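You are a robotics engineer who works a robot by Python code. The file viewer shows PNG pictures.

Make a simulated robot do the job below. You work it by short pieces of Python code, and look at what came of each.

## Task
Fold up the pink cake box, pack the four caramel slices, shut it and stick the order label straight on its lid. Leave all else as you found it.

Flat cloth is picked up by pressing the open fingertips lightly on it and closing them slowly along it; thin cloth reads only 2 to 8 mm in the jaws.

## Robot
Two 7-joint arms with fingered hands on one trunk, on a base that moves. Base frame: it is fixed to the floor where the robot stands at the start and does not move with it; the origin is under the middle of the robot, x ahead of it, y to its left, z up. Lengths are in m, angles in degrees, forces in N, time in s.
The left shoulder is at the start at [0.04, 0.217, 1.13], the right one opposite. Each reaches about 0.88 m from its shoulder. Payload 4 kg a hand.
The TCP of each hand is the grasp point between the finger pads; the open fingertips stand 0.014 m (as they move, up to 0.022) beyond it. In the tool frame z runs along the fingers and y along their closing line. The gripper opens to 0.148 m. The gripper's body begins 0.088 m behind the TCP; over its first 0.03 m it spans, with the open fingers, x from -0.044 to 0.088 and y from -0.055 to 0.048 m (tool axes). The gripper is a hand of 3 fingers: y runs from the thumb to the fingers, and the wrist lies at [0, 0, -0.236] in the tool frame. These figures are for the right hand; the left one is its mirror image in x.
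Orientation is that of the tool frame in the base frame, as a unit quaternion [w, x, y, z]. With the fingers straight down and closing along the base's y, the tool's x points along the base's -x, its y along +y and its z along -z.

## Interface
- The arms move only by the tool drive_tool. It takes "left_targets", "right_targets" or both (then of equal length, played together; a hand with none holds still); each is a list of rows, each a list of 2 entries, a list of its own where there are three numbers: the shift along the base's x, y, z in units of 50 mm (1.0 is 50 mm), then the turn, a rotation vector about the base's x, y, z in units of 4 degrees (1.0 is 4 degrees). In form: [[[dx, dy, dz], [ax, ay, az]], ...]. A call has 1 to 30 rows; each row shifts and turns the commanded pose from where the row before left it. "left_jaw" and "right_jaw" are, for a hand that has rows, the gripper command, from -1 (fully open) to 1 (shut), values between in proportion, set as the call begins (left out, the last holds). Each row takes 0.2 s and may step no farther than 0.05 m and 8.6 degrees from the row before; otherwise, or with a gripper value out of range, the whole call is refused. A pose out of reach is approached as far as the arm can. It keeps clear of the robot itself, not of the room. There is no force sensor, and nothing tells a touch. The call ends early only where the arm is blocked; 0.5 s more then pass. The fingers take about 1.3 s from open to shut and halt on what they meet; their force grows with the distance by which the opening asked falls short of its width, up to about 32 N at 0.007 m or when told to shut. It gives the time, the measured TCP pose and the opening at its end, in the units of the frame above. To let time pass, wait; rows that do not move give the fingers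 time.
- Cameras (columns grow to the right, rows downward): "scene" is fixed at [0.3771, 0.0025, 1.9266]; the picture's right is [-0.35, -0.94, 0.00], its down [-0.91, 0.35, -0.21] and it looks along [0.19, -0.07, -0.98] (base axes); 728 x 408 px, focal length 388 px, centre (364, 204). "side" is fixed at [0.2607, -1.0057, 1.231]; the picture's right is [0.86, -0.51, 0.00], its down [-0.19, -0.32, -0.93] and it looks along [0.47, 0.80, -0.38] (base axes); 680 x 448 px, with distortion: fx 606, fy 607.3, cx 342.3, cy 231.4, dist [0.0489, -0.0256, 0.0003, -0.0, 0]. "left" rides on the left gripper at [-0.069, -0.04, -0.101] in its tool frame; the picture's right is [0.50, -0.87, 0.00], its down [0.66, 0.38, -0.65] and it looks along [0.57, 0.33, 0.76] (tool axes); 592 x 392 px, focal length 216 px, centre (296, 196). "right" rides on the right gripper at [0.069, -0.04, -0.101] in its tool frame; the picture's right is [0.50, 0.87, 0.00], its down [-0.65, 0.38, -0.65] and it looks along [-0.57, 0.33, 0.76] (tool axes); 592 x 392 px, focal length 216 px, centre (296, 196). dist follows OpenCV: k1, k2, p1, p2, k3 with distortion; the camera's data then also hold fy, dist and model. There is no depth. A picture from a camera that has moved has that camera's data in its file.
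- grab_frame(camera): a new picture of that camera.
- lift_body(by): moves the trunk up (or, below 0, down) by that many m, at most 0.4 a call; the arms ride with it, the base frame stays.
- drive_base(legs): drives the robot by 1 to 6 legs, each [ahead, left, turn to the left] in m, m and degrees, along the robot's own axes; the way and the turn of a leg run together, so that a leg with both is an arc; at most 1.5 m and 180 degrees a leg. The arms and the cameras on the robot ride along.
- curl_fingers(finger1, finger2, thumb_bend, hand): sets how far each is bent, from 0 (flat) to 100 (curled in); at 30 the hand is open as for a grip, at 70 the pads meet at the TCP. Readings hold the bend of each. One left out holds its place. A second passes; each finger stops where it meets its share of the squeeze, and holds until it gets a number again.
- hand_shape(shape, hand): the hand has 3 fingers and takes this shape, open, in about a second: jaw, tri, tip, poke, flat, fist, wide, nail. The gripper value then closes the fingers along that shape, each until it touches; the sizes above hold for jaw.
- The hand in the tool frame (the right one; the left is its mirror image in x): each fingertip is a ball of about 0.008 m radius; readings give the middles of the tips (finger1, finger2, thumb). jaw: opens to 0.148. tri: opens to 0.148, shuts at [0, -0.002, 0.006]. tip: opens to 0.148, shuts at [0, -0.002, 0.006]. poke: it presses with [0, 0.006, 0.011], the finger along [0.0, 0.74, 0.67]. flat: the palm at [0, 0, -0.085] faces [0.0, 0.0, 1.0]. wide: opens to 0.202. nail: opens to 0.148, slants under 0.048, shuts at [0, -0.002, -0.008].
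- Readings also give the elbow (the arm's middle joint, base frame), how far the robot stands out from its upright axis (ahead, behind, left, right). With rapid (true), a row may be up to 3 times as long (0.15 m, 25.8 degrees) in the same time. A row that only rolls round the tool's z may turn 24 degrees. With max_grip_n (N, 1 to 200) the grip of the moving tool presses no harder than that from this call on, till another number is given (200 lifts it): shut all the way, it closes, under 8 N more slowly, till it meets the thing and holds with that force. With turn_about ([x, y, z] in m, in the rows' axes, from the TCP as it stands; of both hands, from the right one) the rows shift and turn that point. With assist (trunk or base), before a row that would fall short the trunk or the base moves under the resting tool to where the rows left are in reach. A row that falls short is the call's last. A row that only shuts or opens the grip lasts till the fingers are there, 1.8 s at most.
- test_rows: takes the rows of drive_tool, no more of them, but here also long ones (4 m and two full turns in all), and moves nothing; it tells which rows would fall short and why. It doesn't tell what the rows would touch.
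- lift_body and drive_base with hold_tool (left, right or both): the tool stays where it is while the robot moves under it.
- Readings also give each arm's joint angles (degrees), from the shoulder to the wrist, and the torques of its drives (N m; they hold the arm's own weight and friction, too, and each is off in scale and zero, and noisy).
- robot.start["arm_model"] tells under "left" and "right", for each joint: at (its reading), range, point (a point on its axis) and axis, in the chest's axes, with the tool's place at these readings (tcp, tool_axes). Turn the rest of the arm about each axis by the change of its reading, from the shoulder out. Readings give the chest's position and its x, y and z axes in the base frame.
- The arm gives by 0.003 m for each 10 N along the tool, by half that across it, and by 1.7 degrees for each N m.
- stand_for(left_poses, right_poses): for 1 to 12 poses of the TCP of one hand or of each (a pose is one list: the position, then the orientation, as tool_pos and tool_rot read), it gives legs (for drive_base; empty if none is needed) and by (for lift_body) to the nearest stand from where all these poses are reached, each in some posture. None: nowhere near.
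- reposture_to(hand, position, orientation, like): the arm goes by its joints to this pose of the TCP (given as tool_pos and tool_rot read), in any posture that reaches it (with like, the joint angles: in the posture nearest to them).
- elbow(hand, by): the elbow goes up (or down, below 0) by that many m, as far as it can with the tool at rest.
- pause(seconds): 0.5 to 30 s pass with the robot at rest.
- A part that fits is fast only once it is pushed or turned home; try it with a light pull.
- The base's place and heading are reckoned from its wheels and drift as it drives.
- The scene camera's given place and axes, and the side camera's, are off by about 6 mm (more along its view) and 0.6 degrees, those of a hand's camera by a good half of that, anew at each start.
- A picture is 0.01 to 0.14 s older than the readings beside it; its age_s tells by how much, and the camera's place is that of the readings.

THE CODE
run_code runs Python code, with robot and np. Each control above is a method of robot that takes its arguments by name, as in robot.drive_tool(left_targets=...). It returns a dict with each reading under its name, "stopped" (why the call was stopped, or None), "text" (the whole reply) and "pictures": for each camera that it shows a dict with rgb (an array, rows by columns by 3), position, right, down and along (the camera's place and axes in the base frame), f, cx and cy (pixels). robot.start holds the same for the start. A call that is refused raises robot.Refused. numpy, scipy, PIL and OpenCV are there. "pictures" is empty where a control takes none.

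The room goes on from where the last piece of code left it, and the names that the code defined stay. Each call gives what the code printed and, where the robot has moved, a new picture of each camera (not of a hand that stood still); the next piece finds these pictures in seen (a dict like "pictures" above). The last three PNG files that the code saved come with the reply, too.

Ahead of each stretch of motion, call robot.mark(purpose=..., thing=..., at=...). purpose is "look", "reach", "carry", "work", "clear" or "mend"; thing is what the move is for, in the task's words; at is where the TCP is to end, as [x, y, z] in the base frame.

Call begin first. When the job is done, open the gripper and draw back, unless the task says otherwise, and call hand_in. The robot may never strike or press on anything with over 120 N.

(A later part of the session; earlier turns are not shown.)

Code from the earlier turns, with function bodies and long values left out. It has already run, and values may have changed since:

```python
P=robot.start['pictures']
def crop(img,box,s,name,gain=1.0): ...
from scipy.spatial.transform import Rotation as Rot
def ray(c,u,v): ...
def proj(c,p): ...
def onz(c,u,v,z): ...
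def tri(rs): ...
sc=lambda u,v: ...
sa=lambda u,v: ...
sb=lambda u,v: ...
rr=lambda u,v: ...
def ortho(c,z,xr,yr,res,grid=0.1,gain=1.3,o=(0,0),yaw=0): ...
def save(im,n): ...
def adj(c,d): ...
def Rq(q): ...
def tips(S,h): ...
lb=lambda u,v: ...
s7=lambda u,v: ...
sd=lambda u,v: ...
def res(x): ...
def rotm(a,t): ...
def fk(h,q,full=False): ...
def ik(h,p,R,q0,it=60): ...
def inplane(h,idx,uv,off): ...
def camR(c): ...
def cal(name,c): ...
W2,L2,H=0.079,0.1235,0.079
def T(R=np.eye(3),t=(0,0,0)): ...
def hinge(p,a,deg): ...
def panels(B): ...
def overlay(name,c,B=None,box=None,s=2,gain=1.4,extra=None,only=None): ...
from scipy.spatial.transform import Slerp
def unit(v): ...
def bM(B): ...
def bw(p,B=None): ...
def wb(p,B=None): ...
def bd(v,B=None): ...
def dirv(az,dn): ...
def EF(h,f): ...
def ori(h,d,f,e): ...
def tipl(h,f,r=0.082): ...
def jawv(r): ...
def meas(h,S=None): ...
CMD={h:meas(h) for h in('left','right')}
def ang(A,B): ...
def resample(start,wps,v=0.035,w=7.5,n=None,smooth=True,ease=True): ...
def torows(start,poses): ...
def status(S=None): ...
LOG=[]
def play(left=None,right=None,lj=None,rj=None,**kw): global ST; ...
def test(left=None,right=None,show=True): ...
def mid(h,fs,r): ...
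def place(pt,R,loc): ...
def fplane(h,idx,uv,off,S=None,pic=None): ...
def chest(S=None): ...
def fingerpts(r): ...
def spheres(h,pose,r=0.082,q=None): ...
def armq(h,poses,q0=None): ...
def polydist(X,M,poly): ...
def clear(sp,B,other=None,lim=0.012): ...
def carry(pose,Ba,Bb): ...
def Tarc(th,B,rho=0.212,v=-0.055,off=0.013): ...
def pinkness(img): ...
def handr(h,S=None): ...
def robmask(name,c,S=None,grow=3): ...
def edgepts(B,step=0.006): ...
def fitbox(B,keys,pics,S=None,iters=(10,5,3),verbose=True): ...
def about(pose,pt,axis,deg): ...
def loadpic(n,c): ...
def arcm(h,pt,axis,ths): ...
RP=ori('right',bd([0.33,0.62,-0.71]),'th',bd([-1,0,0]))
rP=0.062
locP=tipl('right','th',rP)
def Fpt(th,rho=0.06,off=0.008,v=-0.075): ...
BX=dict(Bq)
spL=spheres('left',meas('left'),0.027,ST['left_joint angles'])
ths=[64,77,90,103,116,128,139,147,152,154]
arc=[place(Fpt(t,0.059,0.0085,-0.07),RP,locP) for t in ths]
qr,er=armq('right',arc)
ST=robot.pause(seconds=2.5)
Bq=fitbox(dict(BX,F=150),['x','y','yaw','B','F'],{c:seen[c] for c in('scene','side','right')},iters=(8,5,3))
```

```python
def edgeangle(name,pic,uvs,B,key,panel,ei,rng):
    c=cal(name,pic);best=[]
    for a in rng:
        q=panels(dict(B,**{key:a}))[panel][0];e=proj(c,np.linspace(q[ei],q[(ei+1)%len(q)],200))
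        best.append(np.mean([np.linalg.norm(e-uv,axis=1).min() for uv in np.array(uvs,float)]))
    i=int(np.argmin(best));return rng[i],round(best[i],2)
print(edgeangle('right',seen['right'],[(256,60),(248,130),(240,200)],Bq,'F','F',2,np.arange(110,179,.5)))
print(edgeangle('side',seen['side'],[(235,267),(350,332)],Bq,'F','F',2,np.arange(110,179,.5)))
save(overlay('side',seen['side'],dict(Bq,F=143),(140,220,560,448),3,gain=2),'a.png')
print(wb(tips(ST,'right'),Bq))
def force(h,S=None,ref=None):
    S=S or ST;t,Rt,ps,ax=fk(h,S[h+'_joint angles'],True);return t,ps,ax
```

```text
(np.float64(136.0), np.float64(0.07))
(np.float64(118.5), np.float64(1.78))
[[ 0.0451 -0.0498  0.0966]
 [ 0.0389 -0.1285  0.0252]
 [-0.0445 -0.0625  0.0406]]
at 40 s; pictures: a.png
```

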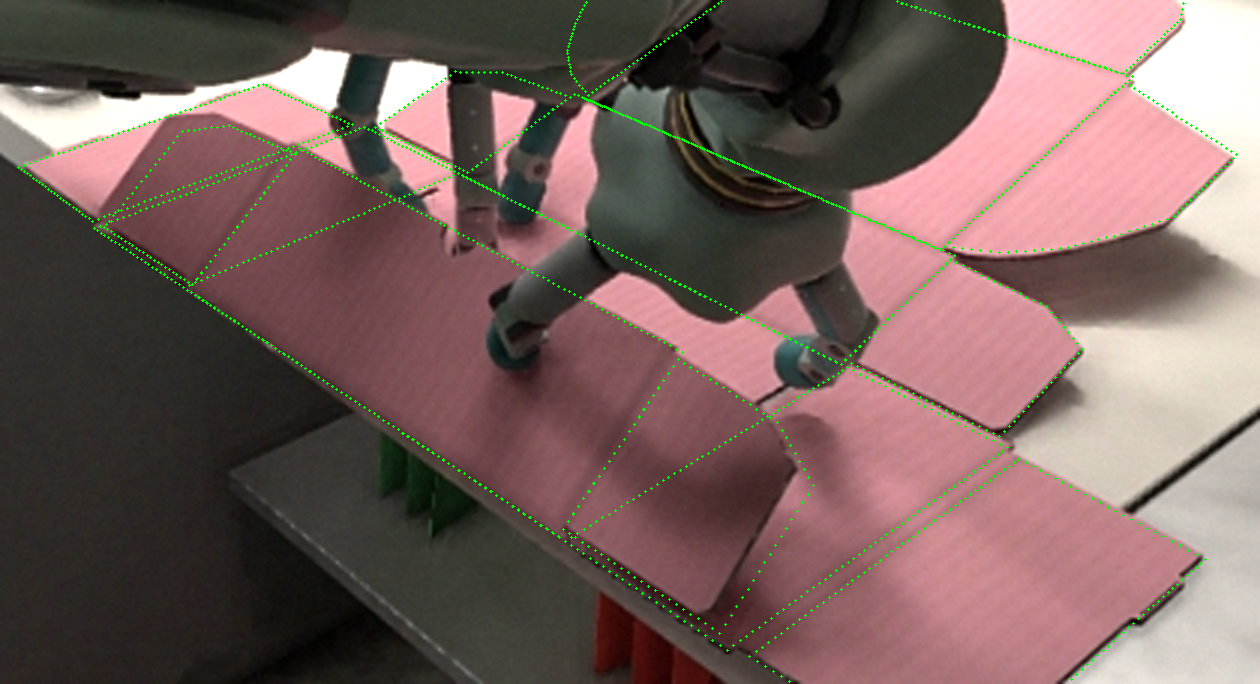

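```python
BX=dict(Bq,F=136)
tr=[place(Fpt(t,0.057,0.009,v),RP,locP) for t,v in((135,-.068),(118,-.068),(98,-.07),(78,-.075),(62,-.085),(52,-.095))]
robot.mark(purpose='clear',thing='pink cake box, front wall',at=list(tr[-1][0]))
play(right=tr);status()
```

```text
t 41.3 stopped: None
left pos [ 0.5799 -0.333   0.8383] err mm [-0.5  1.9  3.8] deg 0.3 open 0.0385 bend [60.0, 60.0, 60.0] 
   q [90.5, 2.5, -101.7, 76.6, -115.4, 94.2, 60.4] tq [15.89, -0.29, 3.8, 0.19, 0.1, -0.22, 0.01] 
   tips(box) [[0.024, 0.0872, 0.0115], [0.0218, 0.0399, 0.0127], [0.0624, 0.0604, 0.0121]]
right pos [ 0.5231 -0.5275  0.8797] err mm [-1.3  3.4  1.6] deg 0.1 open 0.1074 bend [41.0, 41.0, 41.0] 
   q [110.1, 63.7, -133.7, 104.7, -49.8, 42.3, 165.0] tq [13.27, -3.89, 5.86, 0.67, 0.18, -0.01, 0.01] 
   tips(box) [[-0.0333, -0.0783, 0.0982], [-0.0382, -0.1578, 0.0277], [-0.1207, -0.091, 0.0406]]
at 41 s; pictures: scene, right, side
```

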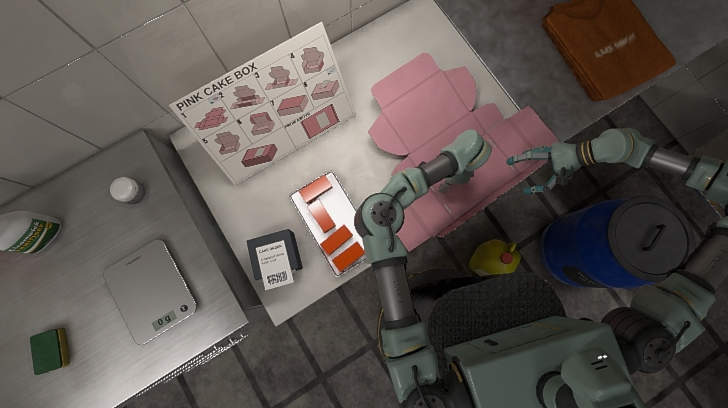

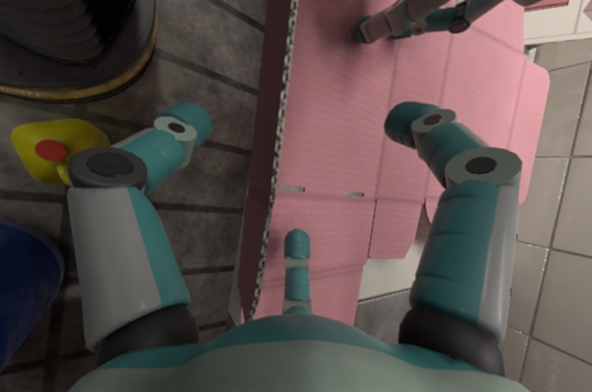

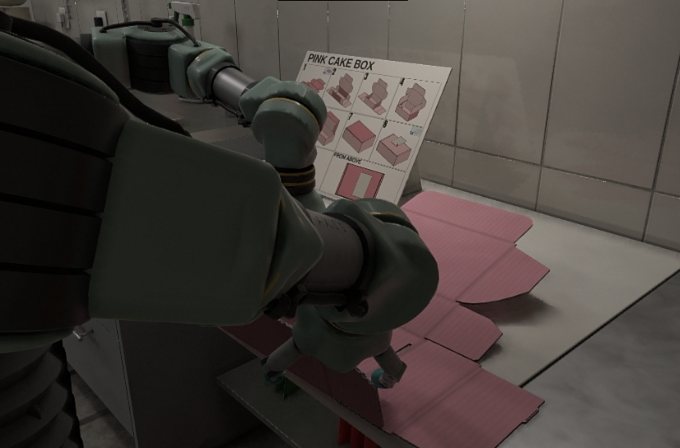

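```python
Bq=fitbox(dict(BX,F=72),['x','y','yaw','B','F'],{c:seen[c] for c in('scene','side','right')},iters=(15,8,5,3))
save(overlay('right',seen['right'],Bq,None,1.6,gain=1.8),'a.png')
```

```text
{'x': (0.5643, 0.0002), 'y': (-0.4022, 0.0003), 'yaw': (15.1, 0.1), 'B': (15.4, 0.0), 'F': (79.0, 0.3)} [271, 155, 156] med 0.46
at 41 s; pictures: a.png
```

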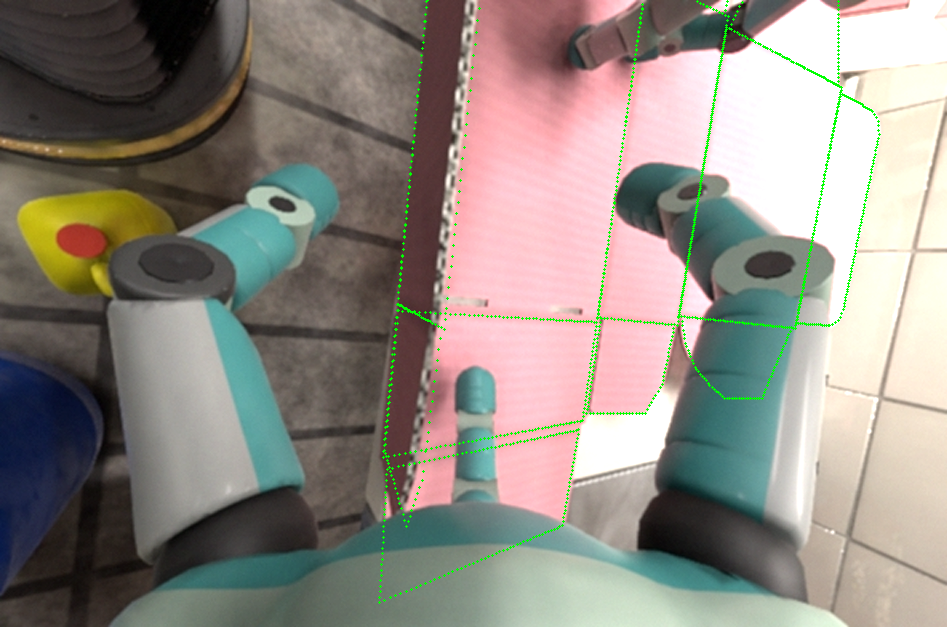

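```python
BX=dict(Bq,F=78)
def mind(sp,B,skip=()):
    X=np.array([s[1] for s in sp]);r=np.array([s[2] for s in sp]);best=(9,'')
    for n,(q,M,poly) in panels(B).items():
        if n in skip: continue
        d=polydist(X,M,poly)-r;i=d.argmin()
        if d[i]<best[0]: best=(d[i],n+'/'+sp[i][0])
    return best
out=[]
Bend=dict(BX,B=106,lid=17);Bend2=dict(BX,B=106,lid=0)
for up in('f1','f2','th'):
  low=[f for f in('f1','f2','th') if f!=up]
  for az in(45,60,75,90):
    for dn in(35,45,55):
      R=ori('right',bd(dirv(az,dn)),up,[0,0,1])
      for u in(-0.02,-0.005,0.01):
        for v in(-0.07,-0.04,-0.01):
          ps=place(bw([u,v,0.012]),R,mid('right',low,0.033));sp=spheres('right',ps,0.033)
          d=min(mind(sp,Bend,('base','oR')),mind(sp,Bend2,('base','oR')))
          out.append((d[0],d[1],up,az,dn,u,v,ang(R,CMD['right'][1])))
out.sort(reverse=True)
for up in('f1','f2','th'):
    for v in(-0.07,-0.04,-0.01):
        for o in [o for o in out if o[2]==up and o[6]==v][:2]: print(np.round(o[0]*1000),o[1:7],round(o[7]))
```

```text
13.0 ('lid/f10', 'f1', 60, 35, 0.01, -0.07) 16
9.0 ('F/th0', 'f1', 45, 55, -0.005, -0.07) 12
13.0 ('lid/f10', 'f1', 60, 35, 0.01, -0.04) 16
5.0 ('F/th0', 'f1', 60, 45, -0.005, -0.04) 12
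13.0 ('lid/f10', 'f1', 60, 35, 0.01, -0.01) 16
5.0 ('F/th0', 'f1', 60, 45, -0.005, -0.01) 12
9.0 ('eFR/cam', 'f2', 60, 35, 0.01, -0.07) 132
6.0 ('iR/cam', 'f2', 75, 35, -0.005, -0.07) 142
9.0 ('eFR/cam', 'f2', 60, 35, 0.01, -0.04) 132
1.0 ('fR/wrist', 'f2', 75, 35, -0.005, -0.04) 142
9.0 ('eFR/cam', 'f2', 60, 35, 0.01, -0.01) 132
1.0 ('eFR/cam', 'f2', 60, 45, -0.005, -0.01) 132
-9.0 ('fR/cam', 'th', 60, 45, 0.01, -0.07) 108
-9.0 ('fR/cam', 'th', 75, 35, 0.01, -0.07) 100
-9.0 ('lid/cam', 'th', 60, 45, 0.01, -0.04) 108
-10.0 ('fR/wrist', 'th', 75, 35, 0.01, -0.04) 100
-9.0 ('lid/cam', 'th', 60, 45, 0.01, -0.01) 108
-11.0 ('F/f20', 'th', 45, 45, -0.02, -0.01) 119
at 41 s; pictures: none, as the robot has not moved
```

```python
RHr=ori('right',bd(dirv(60,37)),'f1',[0,0,1]);locHr=mid('right',['f2','th'],0.033)
holdR=place(bw([0.008,-0.03,0.0065]),RHr,locHr)
def lidpt(Bd,phi,d,v,off=0.009):
    b,c=np.radians([Bd,Bd+phi])
    if d<=H: return bw([W2+d*np.cos(b)+off*np.sin(b),v,-0.001+d*np.sin(b)-off*np.cos(b)])
    return bw([W2+H*np.cos(b)+(d-H)*np.cos(c)+off*np.sin(c),v,-0.001+H*np.sin(b)+(d-H)*np.sin(c)-off*np.cos(c)])
rA=0.055
def poseA(Bd,f,off=0.009,v=0.098):
    a=(Bd-15)/90;phi=16*a;d=0.128-0.018*a;be=np.radians(5+75*a)
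    R=ori('left',bd(dirv(-72-18*a,12+3*a)),f,bd([np.sin(be),0,-np.cos(be)]))
    return place(lidpt(Bd,phi,d,v,off),R,tipl('left',f,rA)),phi
spR=spheres('right',place(bw([0.008,-0.03,0.012]),RHr,locHr),0.033,armq('right',[holdR])[0][0])
for f in('th','f1','f2'):
    print(f,ang(poseA(15,f)[0][1],CMD['left'][1]))
    Bs=[15,30,45,60,75,90,105];PS=[poseA(b,f,0.0165 if b==15 else 0.009) for b in Bs]
    ql,el=armq('left',resample(CMD['left'],[PS[0][0]])+[p for p,_ in PS])
    for b,(p,phi),q,e in zip(Bs,PS,ql[-7:],el[-7:]): print(b,clear(spheres('left',p,rA,q),dict(BX,B=b,lid=phi),spR),q.round(0),round(e,3))
```

```text
th 125.95911971158316
15 {'lid': 'th1 6', 'fL': 'th0 -11', 'table': 'th1 5'} [  44.   27.  -46.   84. -106.   32.  133.] 0.0
30 {'lid': 'th1 -2', 'fL': 'th0 -13'} [  48.   30.  -49.   92. -112.   34.  131.] 0.0
45 {'lid': 'th1 -2', 'fL': 'th0 -13'} [  50.   33.  -52.   99. -115.   35.  126.] 0.0
60 {'lid': 'th2 -2', 'fL': 'th0 -10'} [  51.   36.  -55.  106. -119.   35.  120.] 0.0
75 {'lid': 'th2 -2', 'fL': 'th0 -10'} [  52.   38.  -59.  113. -122.   34.  113.] 0.0
90 {'lid': 'th2 -3', 'fL': 'th0 -12'} [  52.   40.  -63.  118. -125.   32.  105.] 0.0
105 {'lid': 'th2 -3', 'fL': 'th0 -4'} [  52.   42.  -68.  121. -127.   28.   97.] 0.0
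f1 78.71521902603037
15 {'lid': 'f11 6', 'fL': 'f10 -11', 'table': 'f11 5'} [  70.   36.  -93.   84. -113.   -5.   65.] 0.0
30 {'lid': 'f11 -2', 'fL': 'f10 -13'} [  72.   38.  -90.   92. -120.    2.   56.] 0.0
45 {'lid': 'f11 -2', 'fL': 'f10 -13'} [  73.   40.  -89.   99. -128.    7.   49.] 0.0
60 {'lid': 'f12 -2', 'fL': 'f10 -10'} [  74.   42.  -89.  106. -136.   10.   43.] 0.0
75 {'lid': 'f12 -2', 'fL': 'f10 -10'} [  74.   43.  -89.  113. -144.   13.   37.] 0.0
90 {'lid': 'f12 -3', 'fL': 'f10 -12'} [  73.   44.  -91.  118. -152.   14.   31.] 0.0
105 {'lid': 'f12 -3', 'fL': 'f10 -4'} [  72.   44.  -93.  121. -159.   14.   24.] 0.0
f2 142.80721534445829
15 {'lid': 'f21 6', 'fL': 'f20 -11', 'table': 'f21 5'} [  47.   29.  -52.   84. -102.   26. -104.] 0.0
30 {'lid': 'f21 -2', 'fL': 'f20 -13'} [  51.   33.  -55.   92. -109.   28. -105.] 0.0
45 {'lid': 'f21 -2', 'fL': 'f20 -13'} [  54.   35.  -58.   99. -114.   29. -110.] 0.0
60 {'lid': 'f22 -2', 'fL': 'f20 -10'} [  55.   38.  -62.  106. -118.   29. -115.] 0.0
75 {'lid': 'f22 -2', 'fL': 'f20 -10'} [  56.   40.  -65.  113. -123.   29. -121.] 0.0
90 {'lid': 'f22 -3', 'fL': 'f20 -12'} [  57.   42.  -69.  118. -127.   27. -128.] 0.0
105 {'lid': 'f22 -3', 'fL': 'f20 -4'} [  57.   43.  -74.  121. -130.   24. -136.] 0.0
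at 41 s; pictures: none, as the robot has not moved
```

```python
Csc=cal('scene',P['scene']);Csd=cal('side',P['side'])
b6=lambda u,v:(250+u/6,40+v/6);a6=lambda u,v:(160+u/6,10+v/6)
card=[tri([ray(Csc,*a6(*a)),ray(Csd,*b6(*b))])[0] for a,b in(((50,568),(345,65)),((970,67),(1217,167)),((1178,632),(850,1088)),((448,1050),(67,803)))]
print(np.array(card))
def boxd(X,c,hs,yaw):
    Y=abs((X-c)@rotm([0,0,1],np.radians(yaw)))-hs;return np.linalg.norm(np.maximum(Y,0),axis=1)+np.minimum(Y.max(1),0)
ce1=unit(card[2]-card[3]);ce2=unit(card[0]-card[3]);ce2=unit(ce2-ce1*(ce2@ce1));CM=T(np.array([ce1,ce2,np.cross(ce1,ce2)]).T,card[3])
cpoly=((np.array(card)-card[3])@CM[:3,:3])[:,:2]
OBST={'tray':lambda X:boxd(X,[0.58,0.02,0.833],[0.145,0.07,0.016],11),'printer':lambda X:boxd(X,[0.525,0.208,0.856],[0.075,0.06,0.039],-5),'card':lambda X:polydist(X,CM,cpoly),
      'counter':lambda X:boxd(X,[0.7,0.85,0.5],[0.35,0.5,0.42],11.6)}
_clear=clear
def clear(sp,B,other=None,lim=0.012):
    res=_clear(sp,B,other,lim);X=np.array([s[1] for s in sp]);r=np.array([s[2] for s in sp])
    for n,f in OBST.items():
        d=f(X)-r;i=d.argmin()
        if d[i]<0.025: res[n]='%s %.0f'%(sp[i][0],d[i]*1000)
    return res
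def slerp(A,B,t): return Slerp([0,1],Rot.from_matrix([A,B]))(t).as_matrix()
pA0=poseA(15.3,'th',0.0165)[0];RA=pA0[1];dh=unit(RA[:,2]*[1,1,0])
preA=(pA0[0]-dh*0.10+[0,0,0.006],RA)
p0,R0=CMD['left']
wl=[(p0+[0,0,0.04],R0),(bw([0.075,0.13,0.115]),slerp(R0,RA,0.4)),(preA[0]+[-0.005,0.005,0.035],slerp(R0,RA,0.85)),preA]
trL=resample(CMD['left'],wl,w=8)
p0,R0=CMD['right']
wr=[(p0+[0,0,0.045],R0),(p0+bd([0.03,0,0.072]),slerp(R0,RHr,.3)),(holdR[0]+bd([0,-0.03,0.075]),slerp(R0,RHr,.8)),(holdR[0]+bd([0,-0.005,0.018]),RHr)]
trR=resample(CMD['right'],wr,n=12)+[(holdR[0]+[0,0,0.008],RHr),(holdR[0]+[0,0,0.002],RHr),holdR]
def check(trL,trR,B,rl,rr_,lim=0.008,every=1):
    N=max(len(trL or []),len(trR or []))
    L=(trL or [meas('left')]);Rr=(trR or [meas('right')]);L=L+[L[-1]]*(N-len(L));Rr=Rr+[Rr[-1]]*(N-len(Rr))
    ql,el=armq('left',L);qr,er=armq('right',Rr)
    for i in range(0,N,every):
        g=lambda r:(r(i) if callable(r) else r);Bi=g(B)
        a=spheres('left',L[i],g(rl),ql[i]);b=spheres('right',Rr[i],g(rr_),qr[i])
        ca=clear(a,Bi,b,lim) if trL else {};cb=clear(b,Bi,None if trL else a,lim) if trR else {}
        if ca or cb: print(i,'L',ca,'R',cb)
    print('N',N,'ik',el.max().round(4),er.max().round(4),ql[-1].round(0),qr[-1].round(0))
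check(trL,trR,BX,lambda i:min(rA,0.027+0.008*i),lambda i:max(0.033,0.062-0.006*i))
r=test(left=trL,right=trR)
```

```text
[[ 0.9285  0.2924  1.0824]
 [ 1.0136 -0.119   1.0821]
 [ 0.8653 -0.1493  0.8209]
 [ 0.7841  0.2634  0.818 ]]
2 L {} R {'F': 'th2 5'}
12 L {} R {'base': 'th2 2', 'table': 'th2 5'}
13 L {} R {'base': 'th2 -4', 'table': 'th2 -1'}
14 L {'printer': 'fore 23'} R {'base': 'th2 -6', 'table': 'th2 -3'}
15 L {'printer': 'fore 12'} R {'base': 'th2 -6', 'table': 'th2 -3'}
16 L {'printer': 'fore 8'} R {'base': 'th2 -6', 'table': 'th2 -3'}
17 L {'printer': 'fore 4'} R {'base': 'th2 -6', 'table': 'th2 -3'}
N 18 ik 0.0002 0.0002 [ 39.  43. -46.  99. -98.  27. 134.] [  90.   50. -118.   94.  -37.   36.  147.]
every row is in reach
left fingertips at the last pose, as now bent (base frame): [[0.664, -0.196, 0.909], [0.704, -0.17, 0.913], [0.682, -0.174, 0.871]]
right fingertips at the last pose, as now bent (base frame): [[0.59, -0.381, 0.889], [0.628, -0.449, 0.816], [0.525, -0.421, 0.816]]
at 41 s; pictures: scene, side
```

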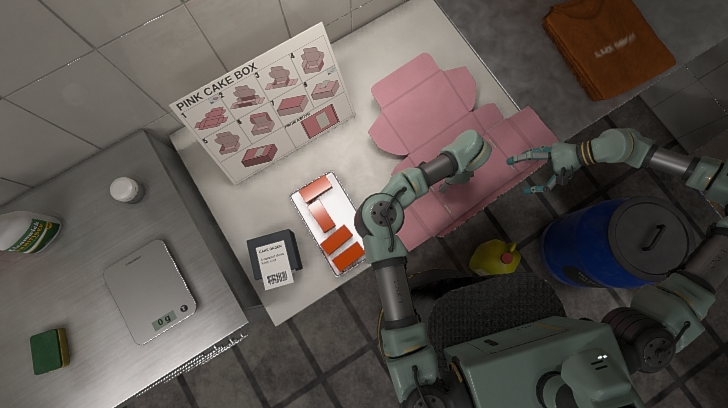

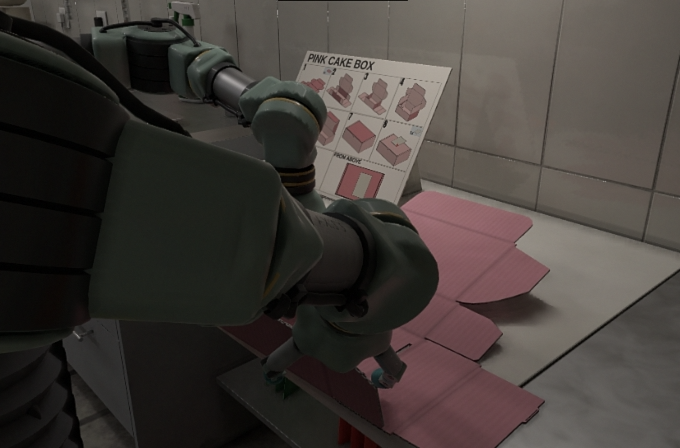

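```python
def swivel(h,pose,q0,steps=40,dz=1):
    c0,Rc=chest();p,R=Rc.T@(pose[0]-c0),Rc.T@pose[1];q,e=ik(h,p,R,q0,200);out=[]
    for k in range(steps):
        t,Rt,ps,ax=fk(h,q,True);J=np.r_[np.cross(ax,t-ps).T,ax.T];n=np.linalg.svd(J)[2][-1]
        ez=(np.cross(ax[:3],ps[3]-ps[:3])[:,2]*n[:3]).sum()
        if k==0: n=n*np.sign(ez)*dz
        else: n=n*np.sign(n@nprev)
        nprev=n;out.append((q.copy(),Rc@ps[3]+c0,e));q,e=ik(h,p,R,q+6*n)
    return out
for f in('th','f1'):
    p=poseA(15.3,f,0.0165)[0];p=(p[0]-dh*0.1,p[1])
    q0=armq('left',resample(CMD['left'],[p]))[0][-1]
    for q,el_,e in swivel('left',p,q0,28)[::4]: print(f,q.round(0),el_.round(2),round(e,3),clear(spheres('left',p,rA,q),BX))
print([(l['left_elbow'],l['right_elbow']) for l in LOG[-3:]])
```

```text
th [ 37.  42. -44.  98. -98.  28. 132.] [0.34 0.19 0.92] 0.0 {'table': 'th1 5', 'printer': 'fore 2'}
th [ 45.  47. -59.  98. -88.  17. 134.] [0.35 0.21 0.96] 0.0 {'table': 'th1 5', 'printer': 'fore 12'}
th [ 53.  49. -71.  98. -73.   9. 128.] [0.36 0.21 0.99] 0.0 {'table': 'th1 5'}
th [ 57.  50. -77.  98. -55.   5. 114.] [0.37 0.22 1.  ] 0.0 {'table': 'th1 5'}
th [ 59.  50. -80.  98. -37.   4.  98.] [0.37 0.22 1.01] 0.0 {'table': 'th1 5'}
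th [ 60.  50. -82.  98. -20.   3.  82.] [0.38 0.22 1.01] 0.0 {'table': 'th1 5'}
th [ 61.  51. -84.  98.  -3.   3.  65.] [0.38 0.22 1.01] 0.0 {'table': 'th1 5'}
f1 [  66.   51.  -91.   98. -122.   -6.   71.] [0.38 0.22 1.03] 0.0 {'table': 'f11 5', 'tray': 'cam 14'}
f1 [  71.   50.  -98.   98. -105.  -10.   58.] [0.39 0.22 1.05] 0.0 {'table': 'f11 5', 'tray': 'cam 14'}
f1 [  80.   49. -111.   98.  -91.  -18.   53.] [0.41 0.21 1.08] 0.0 {'table': 'f11 5', 'tray': 'cam 14'}
f1 [  89.   45. -127.   98.  -81.  -29.   55.] [0.42 0.19 1.11] 0.0 {'table': 'f11 5', 'tray': 'cam 14'}
f1 [  97.   39. -142.   98.  -72.  -42.   60.] [0.44 0.17 1.15] 0.0 {'table': 'f11 5', 'tray': 'cam 14'}
f1 [  98.   38. -144.   98.  -71.  -43.   61.] [0.44 0.16 1.15] 0.0 {'table': 'f11 5', 'tray': 'cam 14'}
f1 [  98.   38. -144.   98.  -71.  -43.   61.] [0.44 0.16 1.15] 0.0 {'table': 'f11 5', 'tray': 'cam 14'}
[([0.4917, -0.0679, 1.1301], [0.2348, -0.7908, 1.185]), ([0.4938, -0.0688, 1.1268], [0.3142, -0.7447, 1.1716]), ([0.4938, -0.0688, 1.1268], [0.2417, -0.7868, 1.1761])]
at 41 s; pictures: none, as the robot has not moved
```

```python
DZ=[0.]
def chest(S=None):
    S=S or ST;return np.array(S['chest position'])+[0,0,DZ[0]],np.array(S['chest axes']).T
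def poseA(Bd,f='th',off=0.009,v=0.098,az0=-78,dn0=17):
    a=(Bd-15)/90;phi=16*a;d=0.13-0.02*a;be=np.radians(5+75*a)
    R=ori('left',bd(dirv(az0+(-90-az0)*a,dn0)),f,bd([np.sin(be),0,-np.cos(be)]))
    return place(lidpt(Bd,phi,d,v,off),R,tipl('left',f,rA)),phi
def planA():
    global pA0,RA,dh,preA
    pA0=poseA(15.3,'th',0.0165)[0];RA=pA0[1];dh=unit(RA[:,2]*[1,1,0])
    preA=(pA0[0]-dh*0.088+[0,0,0.004],RA)
    p0,R0=CMD['left']
    wl=[(p0+[0,0,0.04],R0),(bw([0.08,0.125,0.115]),slerp(R0,RA,0.4)),(preA[0]+[-0.005,0.0,0.035],slerp(R0,RA,0.85)),preA]
    return resample(CMD['left'],wl,w=8)
for dz in(0,0.07):
    DZ[0]=dz;trL=planA();ql,el=armq('left',trL+[pA0])
    for k in(-4,-2,-1):
        sp=spheres('left',(trL+[pA0])[k],rA,ql[k]);X=np.array([s[1] for s in sp]);r_=np.array([s[2] for s in sp])
        print(dz,k,ql[k].round(0),(OBST['printer'](X)-r_).min().round(3),(fk('left',ql[k],True)[2][3]+chest()[0]).round(2),clear(sp,BX))
DZ[0]=0
```

```text
0 -4 [ 53.  41. -52.  88. -90.  49. 111.] 0.014 [0.35 0.2  0.97] {'fL': 'th2 12', 'printer': 'fore 14'}
0 -2 [ 45.  41. -48.  91. -91.  39. 121.] -0.007 [0.33 0.2  0.94] {'fL': 'th2 10', 'table': 'th2 12', 'printer': 'fore -7'}
0 -1 [ 52.  28. -53.  79. -95.  37. 123.] 0.006 [0.38 0.13 0.94] {'lid': 'th1 4', 'fL': 'th0 -11', 'table': 'th2 8', 'printer': 'fore 6'}
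0.07 -4 [ 46.  38. -51.  82. -85.  47. 100.] 0.047 [0.34 0.19 1.01] {'fL': 'th2 12'}
0.07 -2 [ 39.  36. -47.  82. -83.  38. 105.] 0.027 [0.32 0.18 0.98] {'fL': 'th2 10', 'table': 'th2 12'}
0.07 -1 [ 46.  24. -50.  70. -86.  37. 106.] 0.05 [0.37 0.11 0.98] {'lid': 'th1 4', 'fL': 'th0 -11', 'table': 'th2 8'}
at 41 s; pictures: none, as the robot has not moved
```

```python
robot.mark(purpose='clear',thing='pink cake box (change hands)',at=list(CMD['left'][0]+[0,0,0.07]))
ST=robot.lift_body(by=0.07)
for h in('left','right'): CMD[h]=(CMD[h][0]+[0,0,0.07],CMD[h][1])
status();print(ST['chest position'])
pA0=poseA(15.3,'th',0.0165,dn0=15)[0];RA=pA0[1];dh=unit(RA[:,2]*[1,1,0]);preA=(pA0[0]-dh*0.088+[0,0,0.004],RA)
p0,R0=CMD['left'];midA=(preA[0]+[-0.005,0.0,0.035],slerp(R0,RA,0.9))
trL=resample(CMD['left'],[(bw([0.08,0.125,0.12]),slerp(R0,RA,0.42)),midA],w=8)
p0,R0=CMD['right']
wr=[(p0+bd([0.04,0.01,0.004]),slerp(R0,RHr,.3)),(holdR[0]+bd([0,-0.02,0.07]),slerp(R0,RHr,.8)),(holdR[0]+bd([0,-0.005,0.018]),RHr)]
trR=resample(CMD['right'],wr,n=11)+[(holdR[0]+[0,0,0.008],RHr),(holdR[0]+[0,0,0.002],RHr),holdR]
check(trL,trR,BX,lambda i:min(rA,0.027+0.008*i),lambda i:max(0.033,0.062-0.006*i))
r=test(left=trL,right=trR)
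```

```text
t 42.8 stopped: None
left pos [ 0.5803 -0.3335  0.9036] err mm [-0.1  1.4 -0.9] deg 0.4 open 0.0375 bend [59.0, 59.0, 60.0] 
   q [90.8, 2.5, -102.3, 77.0, -114.9, 93.5, 60.8] tq [19.4, 0.28, 6.24, 0.16, 0.09, -0.09, -0.02] 
   tips(box) [[0.0224, 0.0871, 0.0768], [0.0174, 0.0389, 0.0774], [0.0602, 0.0594, 0.0775]]
right pos [ 0.5238 -0.5272  0.9479] err mm [-0.6  3.7 -0.2] deg 0.3 open 0.1074 bend [41.0, 41.0, 41.0] 
   q [110.9, 63.7, -134.5, 105.0, -49.5, 42.2, 165.1] tq [13.1, -2.54, 5.83, 0.67, 0.15, 0.13, 0.07] 
   tips(box) [[-0.0379, -0.0763, 0.1662], [-0.0445, -0.156, 0.096], [-0.1256, -0.0875, 0.1088]]
[0.0758, -0.2393, 1.1982]
11 L {} R {'base': 'th2 2', 'table': 'th2 5'}
12 L {} R {'base': 'th2 -4', 'table': 'th2 -1'}
13 L {} R {'base': 'th2 -6', 'table': 'th2 -3'}
14 L {} R {'base': 'th2 -6', 'table': 'th2 -3'}
N 15 ik 0.0 0.0003 [ 47.  39. -51.  83. -83.  47.  99.] [  79.   47. -114.   87.  -35.   35.  139.]
every row is in reach
left fingertips at the last pose, as now bent (base frame): [[0.671, -0.2, 0.938], [0.716, -0.186, 0.948], [0.696, -0.177, 0.906]]
right fingertips at the last pose, as now bent (base frame): [[0.589, -0.381, 0.889], [0.628, -0.448, 0.815], [0.525, -0.421, 0.816]]
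at 43 s; pictures: scene, right, left, side
```

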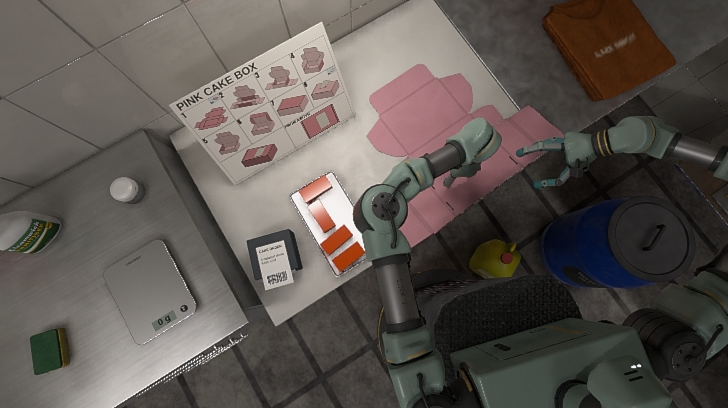

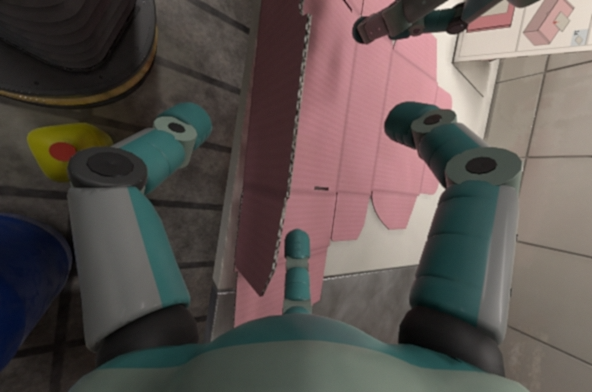

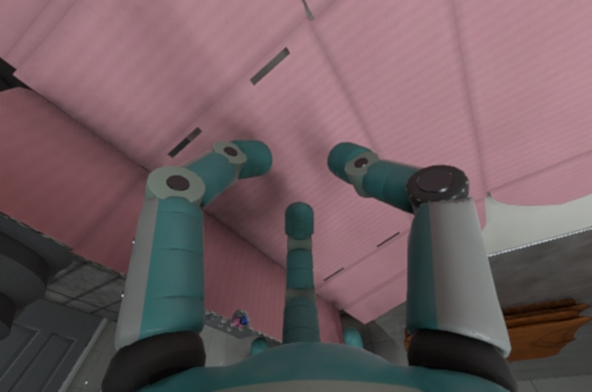

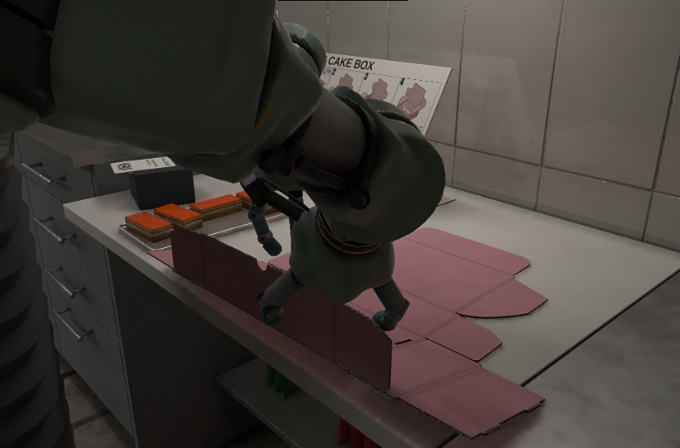

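```python
Bq=fitbox(dict(BX,tilt=15,B=15),['x','y','yaw','tilt','B','F'],{c:seen[c] for c in('scene','side','right','left')},iters=(15,8,5,3))
BX=dict(Bq,tilt=0,B=15.3)
holdR=place(bw([0.008,-0.03,0.002]),RHr,locHr)
pA0=poseA(15.3,'th',0.0165,dn0=15)[0];RA=pA0[1];dh=unit(RA[:,2]*[1,1,0]);preA=(pA0[0]-dh*0.088+[0,0,0.004],RA)
p0,R0=CMD['left'];midA=(preA[0]+[-0.005,0.0,0.035],slerp(R0,RA,0.9))
trL=resample(CMD['left'],[(bw([0.08,0.125,0.12]),slerp(R0,RA,0.42)),midA],w=8)
p0,R0=CMD['right']
wr=[(p0+bd([0.03,0.0,0.03]),slerp(R0,RHr,.2)),(p0+bd([0.065,0.01,0.028]),slerp(R0,RHr,.5)),(holdR[0]+bd([0.005,-0.02,0.085]),slerp(R0,RHr,.8)),(holdR[0]+bd([0.003,-0.005,0.035]),RHr)]
trR=resample(CMD['right'],wr,n=11)+[(holdR[0]+[0,0,z],RHr) for z in(0.022,0.012,0.005,0)]
check(trL,trR,lambda i:dict(Bq,tilt=Bq['tilt']*np.clip((12.5-i)/2.5,0,1)),lambda i:min(rA,0.027+0.008*i),lambda i:max(0.033,0.062-0.006*i))
```

```text
{'x': (0.5663, 0.0002), 'y': (-0.4018, 0.0003), 'yaw': (14.9, 0.1), 'tilt': (13.9, 0.1), 'B': (15.0, 0.1), 'F': (77.5, 0.3)} [412, 235, 170, 71] med 0.72
2 L {} R {'F': 'th2 7'}
6 L {} R {'F': 'th0 2'}
7 L {} R {'F': 'th0 5'}
8 L {} R {'F': 'palm 7'}
9 L {} R {'F': 'palm -4', 'eFR': 'palm 1'}
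10 L {} R {'base': 'th2 1', 'F': 'palm -5', 'eFR': 'palm -3'}
11 L {} R {'base': 'th2 -2', 'F': 'palm 2', 'eFR': 'palm 5'}
12 L {} R {'base': 'th2 -3', 'table': 'th2 4'}
13 L {} R {'base': 'th2 -5', 'table': 'th2 -3'}
14 L {} R {'base': 'th2 -10', 'table': 'th2 -8'}
N 15 ik 0.0 0.0003 [ 48.  39. -51.  82. -83.  48.  98.] [  79.   46. -114.   86.  -35.   36.  138.]
at 43 s; pictures: none, as the robot has not moved
```

```python
Rs=ori('right',bd(dirv(66,52)),'f1',[0,0,1])
pl=lambda z,t,u=0.008,v=-0.03:place(bw([u,v,z]),slerp(Rs,RHr,t),locHr)
wr=[(p0+bd([0.03,0.0,0.03]),slerp(R0,Rs,.3)),(p0+bd([0.075,0.015,0.03]),slerp(R0,Rs,.7)),pl(0.085,0,0.018,-0.045),pl(0.04,0,0.014)]
trR=resample(CMD['right'],wr,n=10)+[pl(0.027,0.15,0.012),pl(0.018,0.45,0.01),pl(0.012,0.85),pl(0.006,1),holdR]
check(trL,trR,lambda i:dict(Bq,tilt=Bq['tilt']*np.clip((12-i)/2.5,0,1)),lambda i:min(rA,0.027+0.008*i),lambda i:max(0.033,0.062-0.006*i))
robot.mark(purpose='reach',thing='pink cake box, base panel (right hand) and lid edge (left hand)',at=list(holdR[0]))
play(left=trL,right=trR,lj=jawv(rA),rj=jawv(0.033),max_grip_n=200);status();print(ST['left_elbow'],ST['right_fingertips'])
```

```text
9 L {} R {'base': 'th2 5'}
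10 L {} R {'base': 'th2 -4'}
11 L {} R {'base': 'th2 -4'}
12 L {} R {'base': 'th2 -0', 'table': 'th2 2'}
13 L {} R {'base': 'th2 -6', 'table': 'th2 -4'}
14 L {} R {'base': 'th2 -10', 'table': 'th2 -8'}
N 15 ik 0.0 0.0002 [ 48.  39. -51.  82. -83.  48.  98.] [  77.   47. -111.   86.  -38.   36.  140.]
t 46.4 stopped: None
left pos [ 0.6972 -0.1827  0.9308] err mm [-0.1  2.  -0.1] deg 0.3 open 0.0938 bend [45.0, 44.0, 45.0] 
   q [47.8, 39.7, -51.2, 83.1, -82.7, 47.7, 98.7] tq [16.23, 4.81, 6.63, 2.9, 0.57, -0.37, -0.07] 
   tips(box) [[0.1327, 0.162, 0.1237], [0.2257, 0.1626, 0.144], [0.1928, 0.1932, 0.0585]]
right pos [ 0.5814 -0.4198  0.8481] err mm [-1.7  4.   9.3] deg 1.0 open 0.0494 bend [57.0, 57.0, 57.0] 
   q [78.4, 47.5, -111.9, 87.7, -38.6, 36.1, 142.4] tq [10.39, 1.23, 0.79, -1.55, -1.48, -1.57, -0.36] 
   tips(box) [[0.0215, -0.0007, 0.0507], [0.0325, -0.0385, 0.0126], [-0.0155, -0.0124, 0.0127]]
[0.3775, 0.1665, 1.0148] [[0.0282, 0.0156, 0.0054], [-0.0266, 0.0175, 0.006], [-0.0005, -0.0305, 0.0055]]
at 46 s; pictures: scene, right, left, side
```

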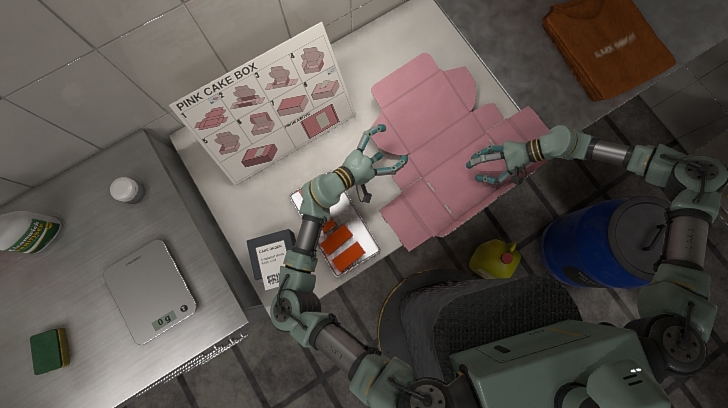

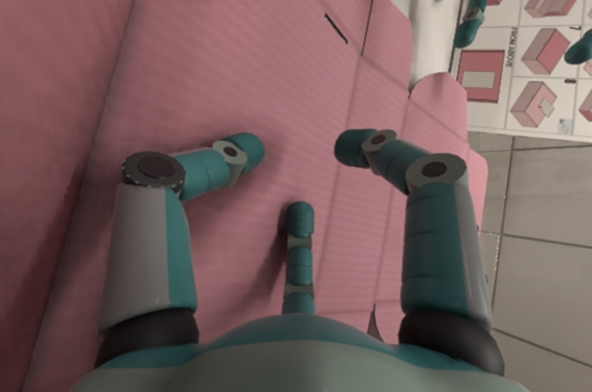

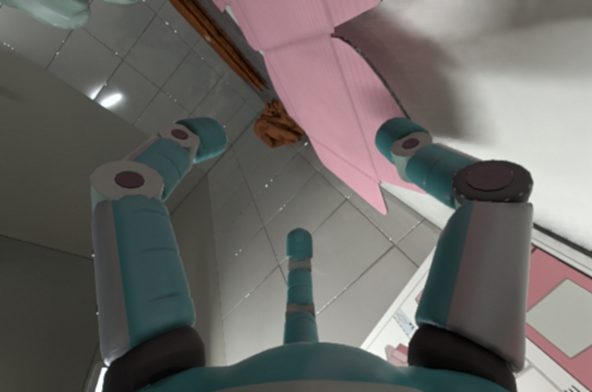

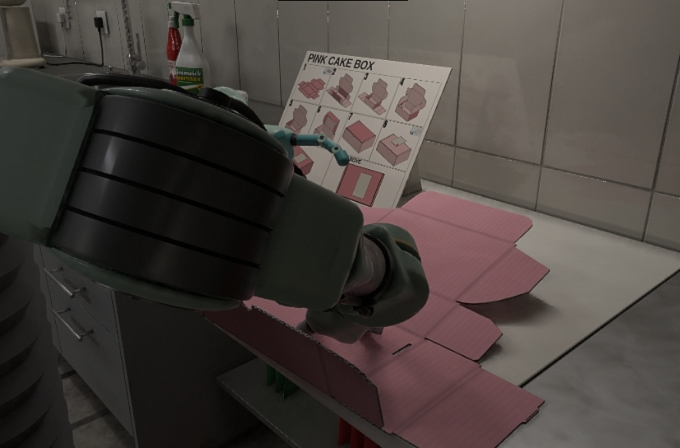

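```python
def jtz(h,S=None,pt=None):
    S=S or ST;c0,Rc=chest(S);t,Rt,ps,ax=fk(h,S[h+'_joint angles'],True);pt=t if pt is None else Rc.T@(pt-c0)
    return np.cross(ax,pt-ps)@Rc.T
print(jtz('right',pt=tips(ST,'right')[1:].mean(0)))
for l in LOG[-4:]: print(l['clock'],l['right_joint angles'],l['right_joint torques'],jtz('right',l,tips(l,'right')[2])[:,2].round(2))
BX=fitbox(BX,['x','y','yaw','B','F'],{c:seen[c] for c in('scene','side','right','left')},iters=(8,5,3))
pA0=poseA(15.3,'th',0.0165,dn0=15)[0];RA=pA0[1];dh=unit(RA[:,2]*[1,1,0]);preA=(pA0[0]-dh*0.088+[0,0,0.004],RA)
tr=resample(CMD['left'],[(preA[0]-dh*0.008+[0,0,0.012],RA),(preA[0]+dh*0.006+[0,0,-0.002],RA),pA0],v=0.016,smooth=False)
check(tr,None,BX,rA,0.033)
```

```text
[[ 0.3641 -0.0317  0.4881]
 [ 0.025  -0.5552 -0.0145]
 [ 0.2939  0.1517  0.4093]
 [-0.3238  0.3617  0.0899]
 [ 0.0054  0.0796  0.092 ]
 [-0.2035  0.0752  0.0181]
 [-0.0152  0.0003 -0.0047]]
34.5 [115.1, 64.2, -138.0, 112.9, -53.0, 36.6, 173.8] [12.82, -3.84, 6.3, 0.7, 0.14, -0.11, -0.02] [ 0.35 -0.    0.31  0.04  0.11  0.02  0.04]
37.1 [103.4, 50.8, -127.5, 92.4, -43.7, 43.6, 164.8] [11.2, -2.23, 2.75, -1.58, -1.25, -1.3, -0.57] [0.44 0.   0.36 0.   0.13 0.04 0.04]
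41.3 [110.1, 63.7, -133.7, 104.7, -49.8, 42.3, 165.0] [13.27, -3.89, 5.86, 0.67, 0.18, -0.01, 0.01] [ 0.38 -0.01  0.33  0.03  0.12  0.04  0.04]
46.4 [78.4, 47.5, -111.9, 87.7, -38.6, 36.1, 142.4] [10.39, 1.23, 0.79, -1.55, -1.48, -1.57, -0.36] [ 0.46 -0.02  0.39  0.1   0.11  0.04  0.02]
{'x': (0.5643, 0.0002), 'y': (-0.4025, 0.0003), 'yaw': (15.1, 0.1), 'B': (15.1, 0.0), 'F': (78.9, 0.4)} [278, 174, 73, 139] med 0.55
2 L {'fL': 'th2 7', 'printer': 'fore 24'} R {}
3 L {'fL': 'th2 0', 'printer': 'fore 23'} R {}
4 L {'fL': 'th2 0', 'printer': 'fore 25'} R {}
5 L {'fL': 'th1 -2', 'table': 'th1 8'} R {}
6 L {'lid': 'th2 4', 'fL': 'th0 -5', 'table': 'th1 8'} R {}
7 L {'lid': 'th2 4', 'fL': 'th0 -12', 'table': 'th1 7'} R {}
8 L {'lid': 'th1 4', 'fL': 'th0 -12', 'table': 'th1 7'} R {}
N 9 ik 0.0002 0.0002 [ 46.  24. -50.  69. -82.  36. 102.] [  78.   47. -112.   86.  -38.   37.  142.]
at 46 s; pictures: none, as the robot has not moved
```

```python
pA0=(pA0[0]+bd([0.004,0,0])+[0,0,-0.003],RA);preA=(pA0[0]-dh*0.093,RA)
tr=resample(CMD['left'],[(preA[0]-dh*0.004+[0,0,0.014],RA),preA],v=0.018,smooth=False,ease=False)+resample(preA,[pA0],n=6)
check(tr,None,BX,rA,0.033)
robot.mark(purpose='reach',thing='pink cake box, under the lid',at=list(pA0[0]))
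play(left=tr);status();print(ST['left_elbow'])
```

```text
2 L {'table': 'th1 4', 'printer': 'fore 22'} R {}
3 L {'table': 'th1 4', 'printer': 'fore 21'} R {}
4 L {'fL': 'th2 5', 'table': 'th1 4', 'printer': 'fore 22'} R {}
5 L {'fL': 'th1 3', 'table': 'th1 4'} R {}
6 L {'fL': 'th0 -1', 'table': 'th1 4'} R {}
7 L {'lid': 'th2 8', 'fL': 'th0 -11', 'table': 'th1 4'} R {}
8 L {'lid': 'th1 7', 'fL': 'th0 -10', 'table': 'th1 4'} R {}
N 9 ik 0.0003 0.0002 [ 46.  24. -49.  67. -81.  37.  99.] [  78.   47. -112.   86.  -38.   37.  142.]
t 48.7 stopped: None
left pos [ 0.7417 -0.2596  0.8895] err mm [-1.7  2.7  0.6] deg 0.4 open 0.0937 bend [45.0, 44.0, 45.0] 
   q [45.7, 25.0, -50.1, 69.2, -81.0, 36.6, 100.4] tq [18.23, 0.07, 4.51, 4.95, 0.55, -0.49, 0.06] 
   tips(box) [[0.1626, 0.0704, 0.0889], [0.2558, 0.0866, 0.0997], [0.2117, 0.1019, 0.0152]]
right pos [ 0.583  -0.4201  0.8483] err mm [-0.1  3.7  9.5] deg 0.6 open 0.0504 bend [57.0, 57.0, 56.0] 
   q [78.5, 47.5, -111.8, 87.7, -38.6, 35.8, 142.5] tq [7.69, 2.1, -0.99, -0.24, -1.65, -0.86, -0.22] 
   tips(box) [[0.025, -0.0012, 0.0509], [0.0337, -0.0404, 0.0117], [-0.014, -0.011, 0.0118]]
[0.3967, 0.0868, 0.9756]
at 49 s; pictures: scene, left, side
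```

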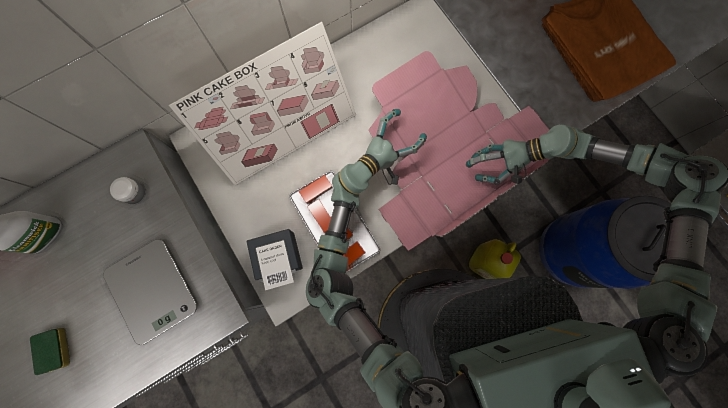

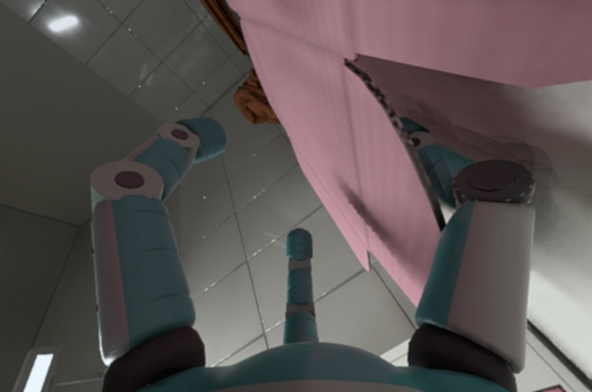

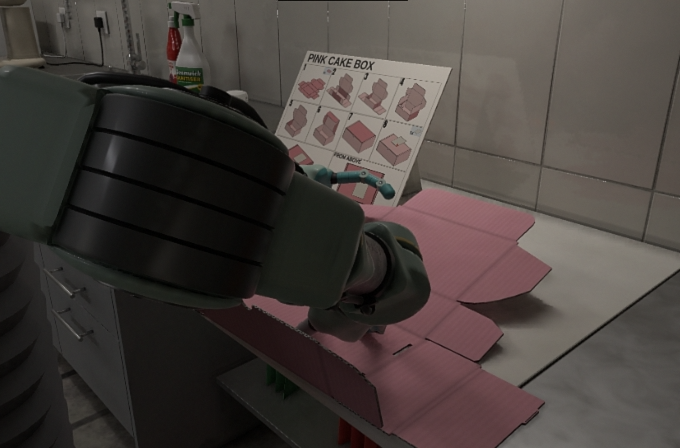

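```python
Bs=[24,33,42,51,60,69,78,87,95,101,105]
PS=[poseA(b,'th',0.009,0.10,dn0=15) for b in Bs];arc=[p for p,_ in PS]
check(arc,None,lambda i:dict(BX,B=Bs[i],lid=PS[i][1],fL=15),rA,0.033,lim=0.012,every=2)
print(clear(spheres('right',meas('right'),0.033,ST['right_joint angles']),dict(BX,B=105,lid=16),lim=0.02))
```

```text
0 L {'lid': 'th2 -2', 'fL': 'th0 -12'} R {}
2 L {'lid': 'th2 -2', 'fL': 'th0 -13'} R {}
4 L {'lid': 'th2 -2', 'fL': 'th0 -12'} R {}
6 L {'lid': 'th2 -3', 'fL': 'th0 -6'} R {}
8 L {'lid': 'th2 -3', 'fL': 'palm -6'} R {}
10 L {'lid': 'th2 -3', 'fL': 'f20 -12'} R {}
N 11 ik 0.0002 0.0002 [  46.   41.  -70.  114. -120.   21.   84.] [  78.   47. -111.   86.  -38.   36.  142.]
{'base': 'f22 -1', 'F': 'palm 17', 'lid': 'f10 14', 'table': 'f22 2'}
at 49 s; pictures: none, as the robot has not moved
```

```python
def poseA2(Bd,bemax=100,v=0.102,azend=-90,dn=18,dend=0.108):
    a=(Bd-15)/90;phi=16*a;d=0.132+(dend-0.132)*a;be=np.radians(5+(bemax-5)*a)
    R=ori('left',bd(dirv(-78+(azend+78)*a,15+(dn-15)*a)),'th',bd([np.sin(be),0,-np.cos(be)]))
    return place(lidpt(Bd,phi,d,v,0.009),R,tipl('left','th',rA)),phi
for kw in(dict(bemax=100),dict(bemax=110),dict(bemax=100,azend=-82),dict(bemax=100,dn=8,azend=-85)):
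    PS=[poseA2(b,**kw) for b in Bs];arc=[p for p,_ in PS];print(kw)
    check(arc[6:],None,lambda i:dict(BX,B=Bs[6+i],lid=PS[6+i][1],fL=15),rA,0.033,lim=0.012,every=2)
```

```text
{'bemax': 100}
0 L {'lid': 'th2 -2', 'fL': 'th0 -6'} R {}
2 L {'lid': 'th2 -3', 'fL': 'th2 1'} R {}
4 L {'lid': 'th2 -3', 'fL': 'th2 1'} R {}
N 5 ik 0.0002 0.0002 [  46.   41.  -72.  114. -120.   22.   65.] [  78.   47. -111.   86.  -38.   36.  142.]
{'bemax': 110}
0 L {'lid': 'th2 -2', 'fL': 'th0 -5'} R {}
2 L {'lid': 'th2 -3', 'fL': 'th2 1'} R {}
4 L {'lid': 'th2 -3', 'fL': 'th2 1'} R {}
N 5 ik 0.0002 0.0002 [  46.   42.  -73.  112. -117.   21.   53.] [  78.   47. -111.   86.  -38.   36.  142.]
{'bemax': 100, 'azend': -82}
0 L {'lid': 'th2 -2', 'fL': 'th0 -10'} R {}
2 L {'lid': 'th2 -3', 'fL': 'th0 -4'} R {}
4 L {'lid': 'th2 -3', 'fL': 'th2 1'} R {}
N 5 ik 0.0003 0.0002 [  41.   39.  -69.  118. -153.   29.   90.] [  78.   47. -111.   86.  -38.   36.  142.]
{'bemax': 100, 'dn': 8, 'azend': -85}
0 L {'lid': 'th2 -2', 'fL': 'th0 -6'} R {}
2 L {'lid': 'th2 -3', 'fL': 'th2 0'} R {}
4 L {'lid': 'th2 -3', 'fL': 'th2 0'} R {}
N 5 ik 0.0001 0.0002 [  36.   39.  -67.  112. -127.   11.   69.] [  78.   47. -111.   86.  -38.   36.  142.]
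at 49 s; pictures: none, as the robot has not moved
```

```python
PS=[poseA2(b,bemax=103) for b in Bs];arcA=[p for p,_ in PS]
arcA=[(lambda a,b:((a[0]+b[0])/2,slerp(a[1],b[1],.5)))(CMD['left'],arcA[0])]+arcA
arcA=resample(CMD['left'],arcA,v=0.025,w=8,smooth=False)
robot.mark(purpose='work',thing='pink cake box, fold the back wall up',at=list(arcA[-1][0]))
play(left=arcA);status()
```

```text
t 52.2 stopped: None
left pos [ 0.5336 -0.2924  0.9167] err mm [0.6 3.3 1.3] deg 0.4 open 0.0937 bend [45.0, 44.0, 45.0] 
   q [48.6, 43.0, -76.0, 114.8, -124.3, 18.7, 68.7] tq [12.69, 2.72, 4.37, 3.28, 0.17, -0.55, -0.03] 
   tips(box) [[-0.0163, 0.1242, 0.0456], [-0.0394, 0.0958, 0.1336], [0.0515, 0.1054, 0.1064]]
right pos [ 0.5835 -0.42    0.848 ] err mm [0.4 3.8 9.2] deg 0.5 open 0.05 bend [57.0, 56.0, 56.0] 
   q [78.3, 47.4, -111.6, 87.5, -38.5, 35.7, 142.2] tq [7.66, 1.84, -1.6, -0.05, -1.67, -0.46, -0.15] 
   tips(box) [[0.0254, -0.0012, 0.0506], [0.0361, -0.0413, 0.0114], [-0.0126, -0.0122, 0.0119]]
at 52 s; pictures: scene, left, side
```

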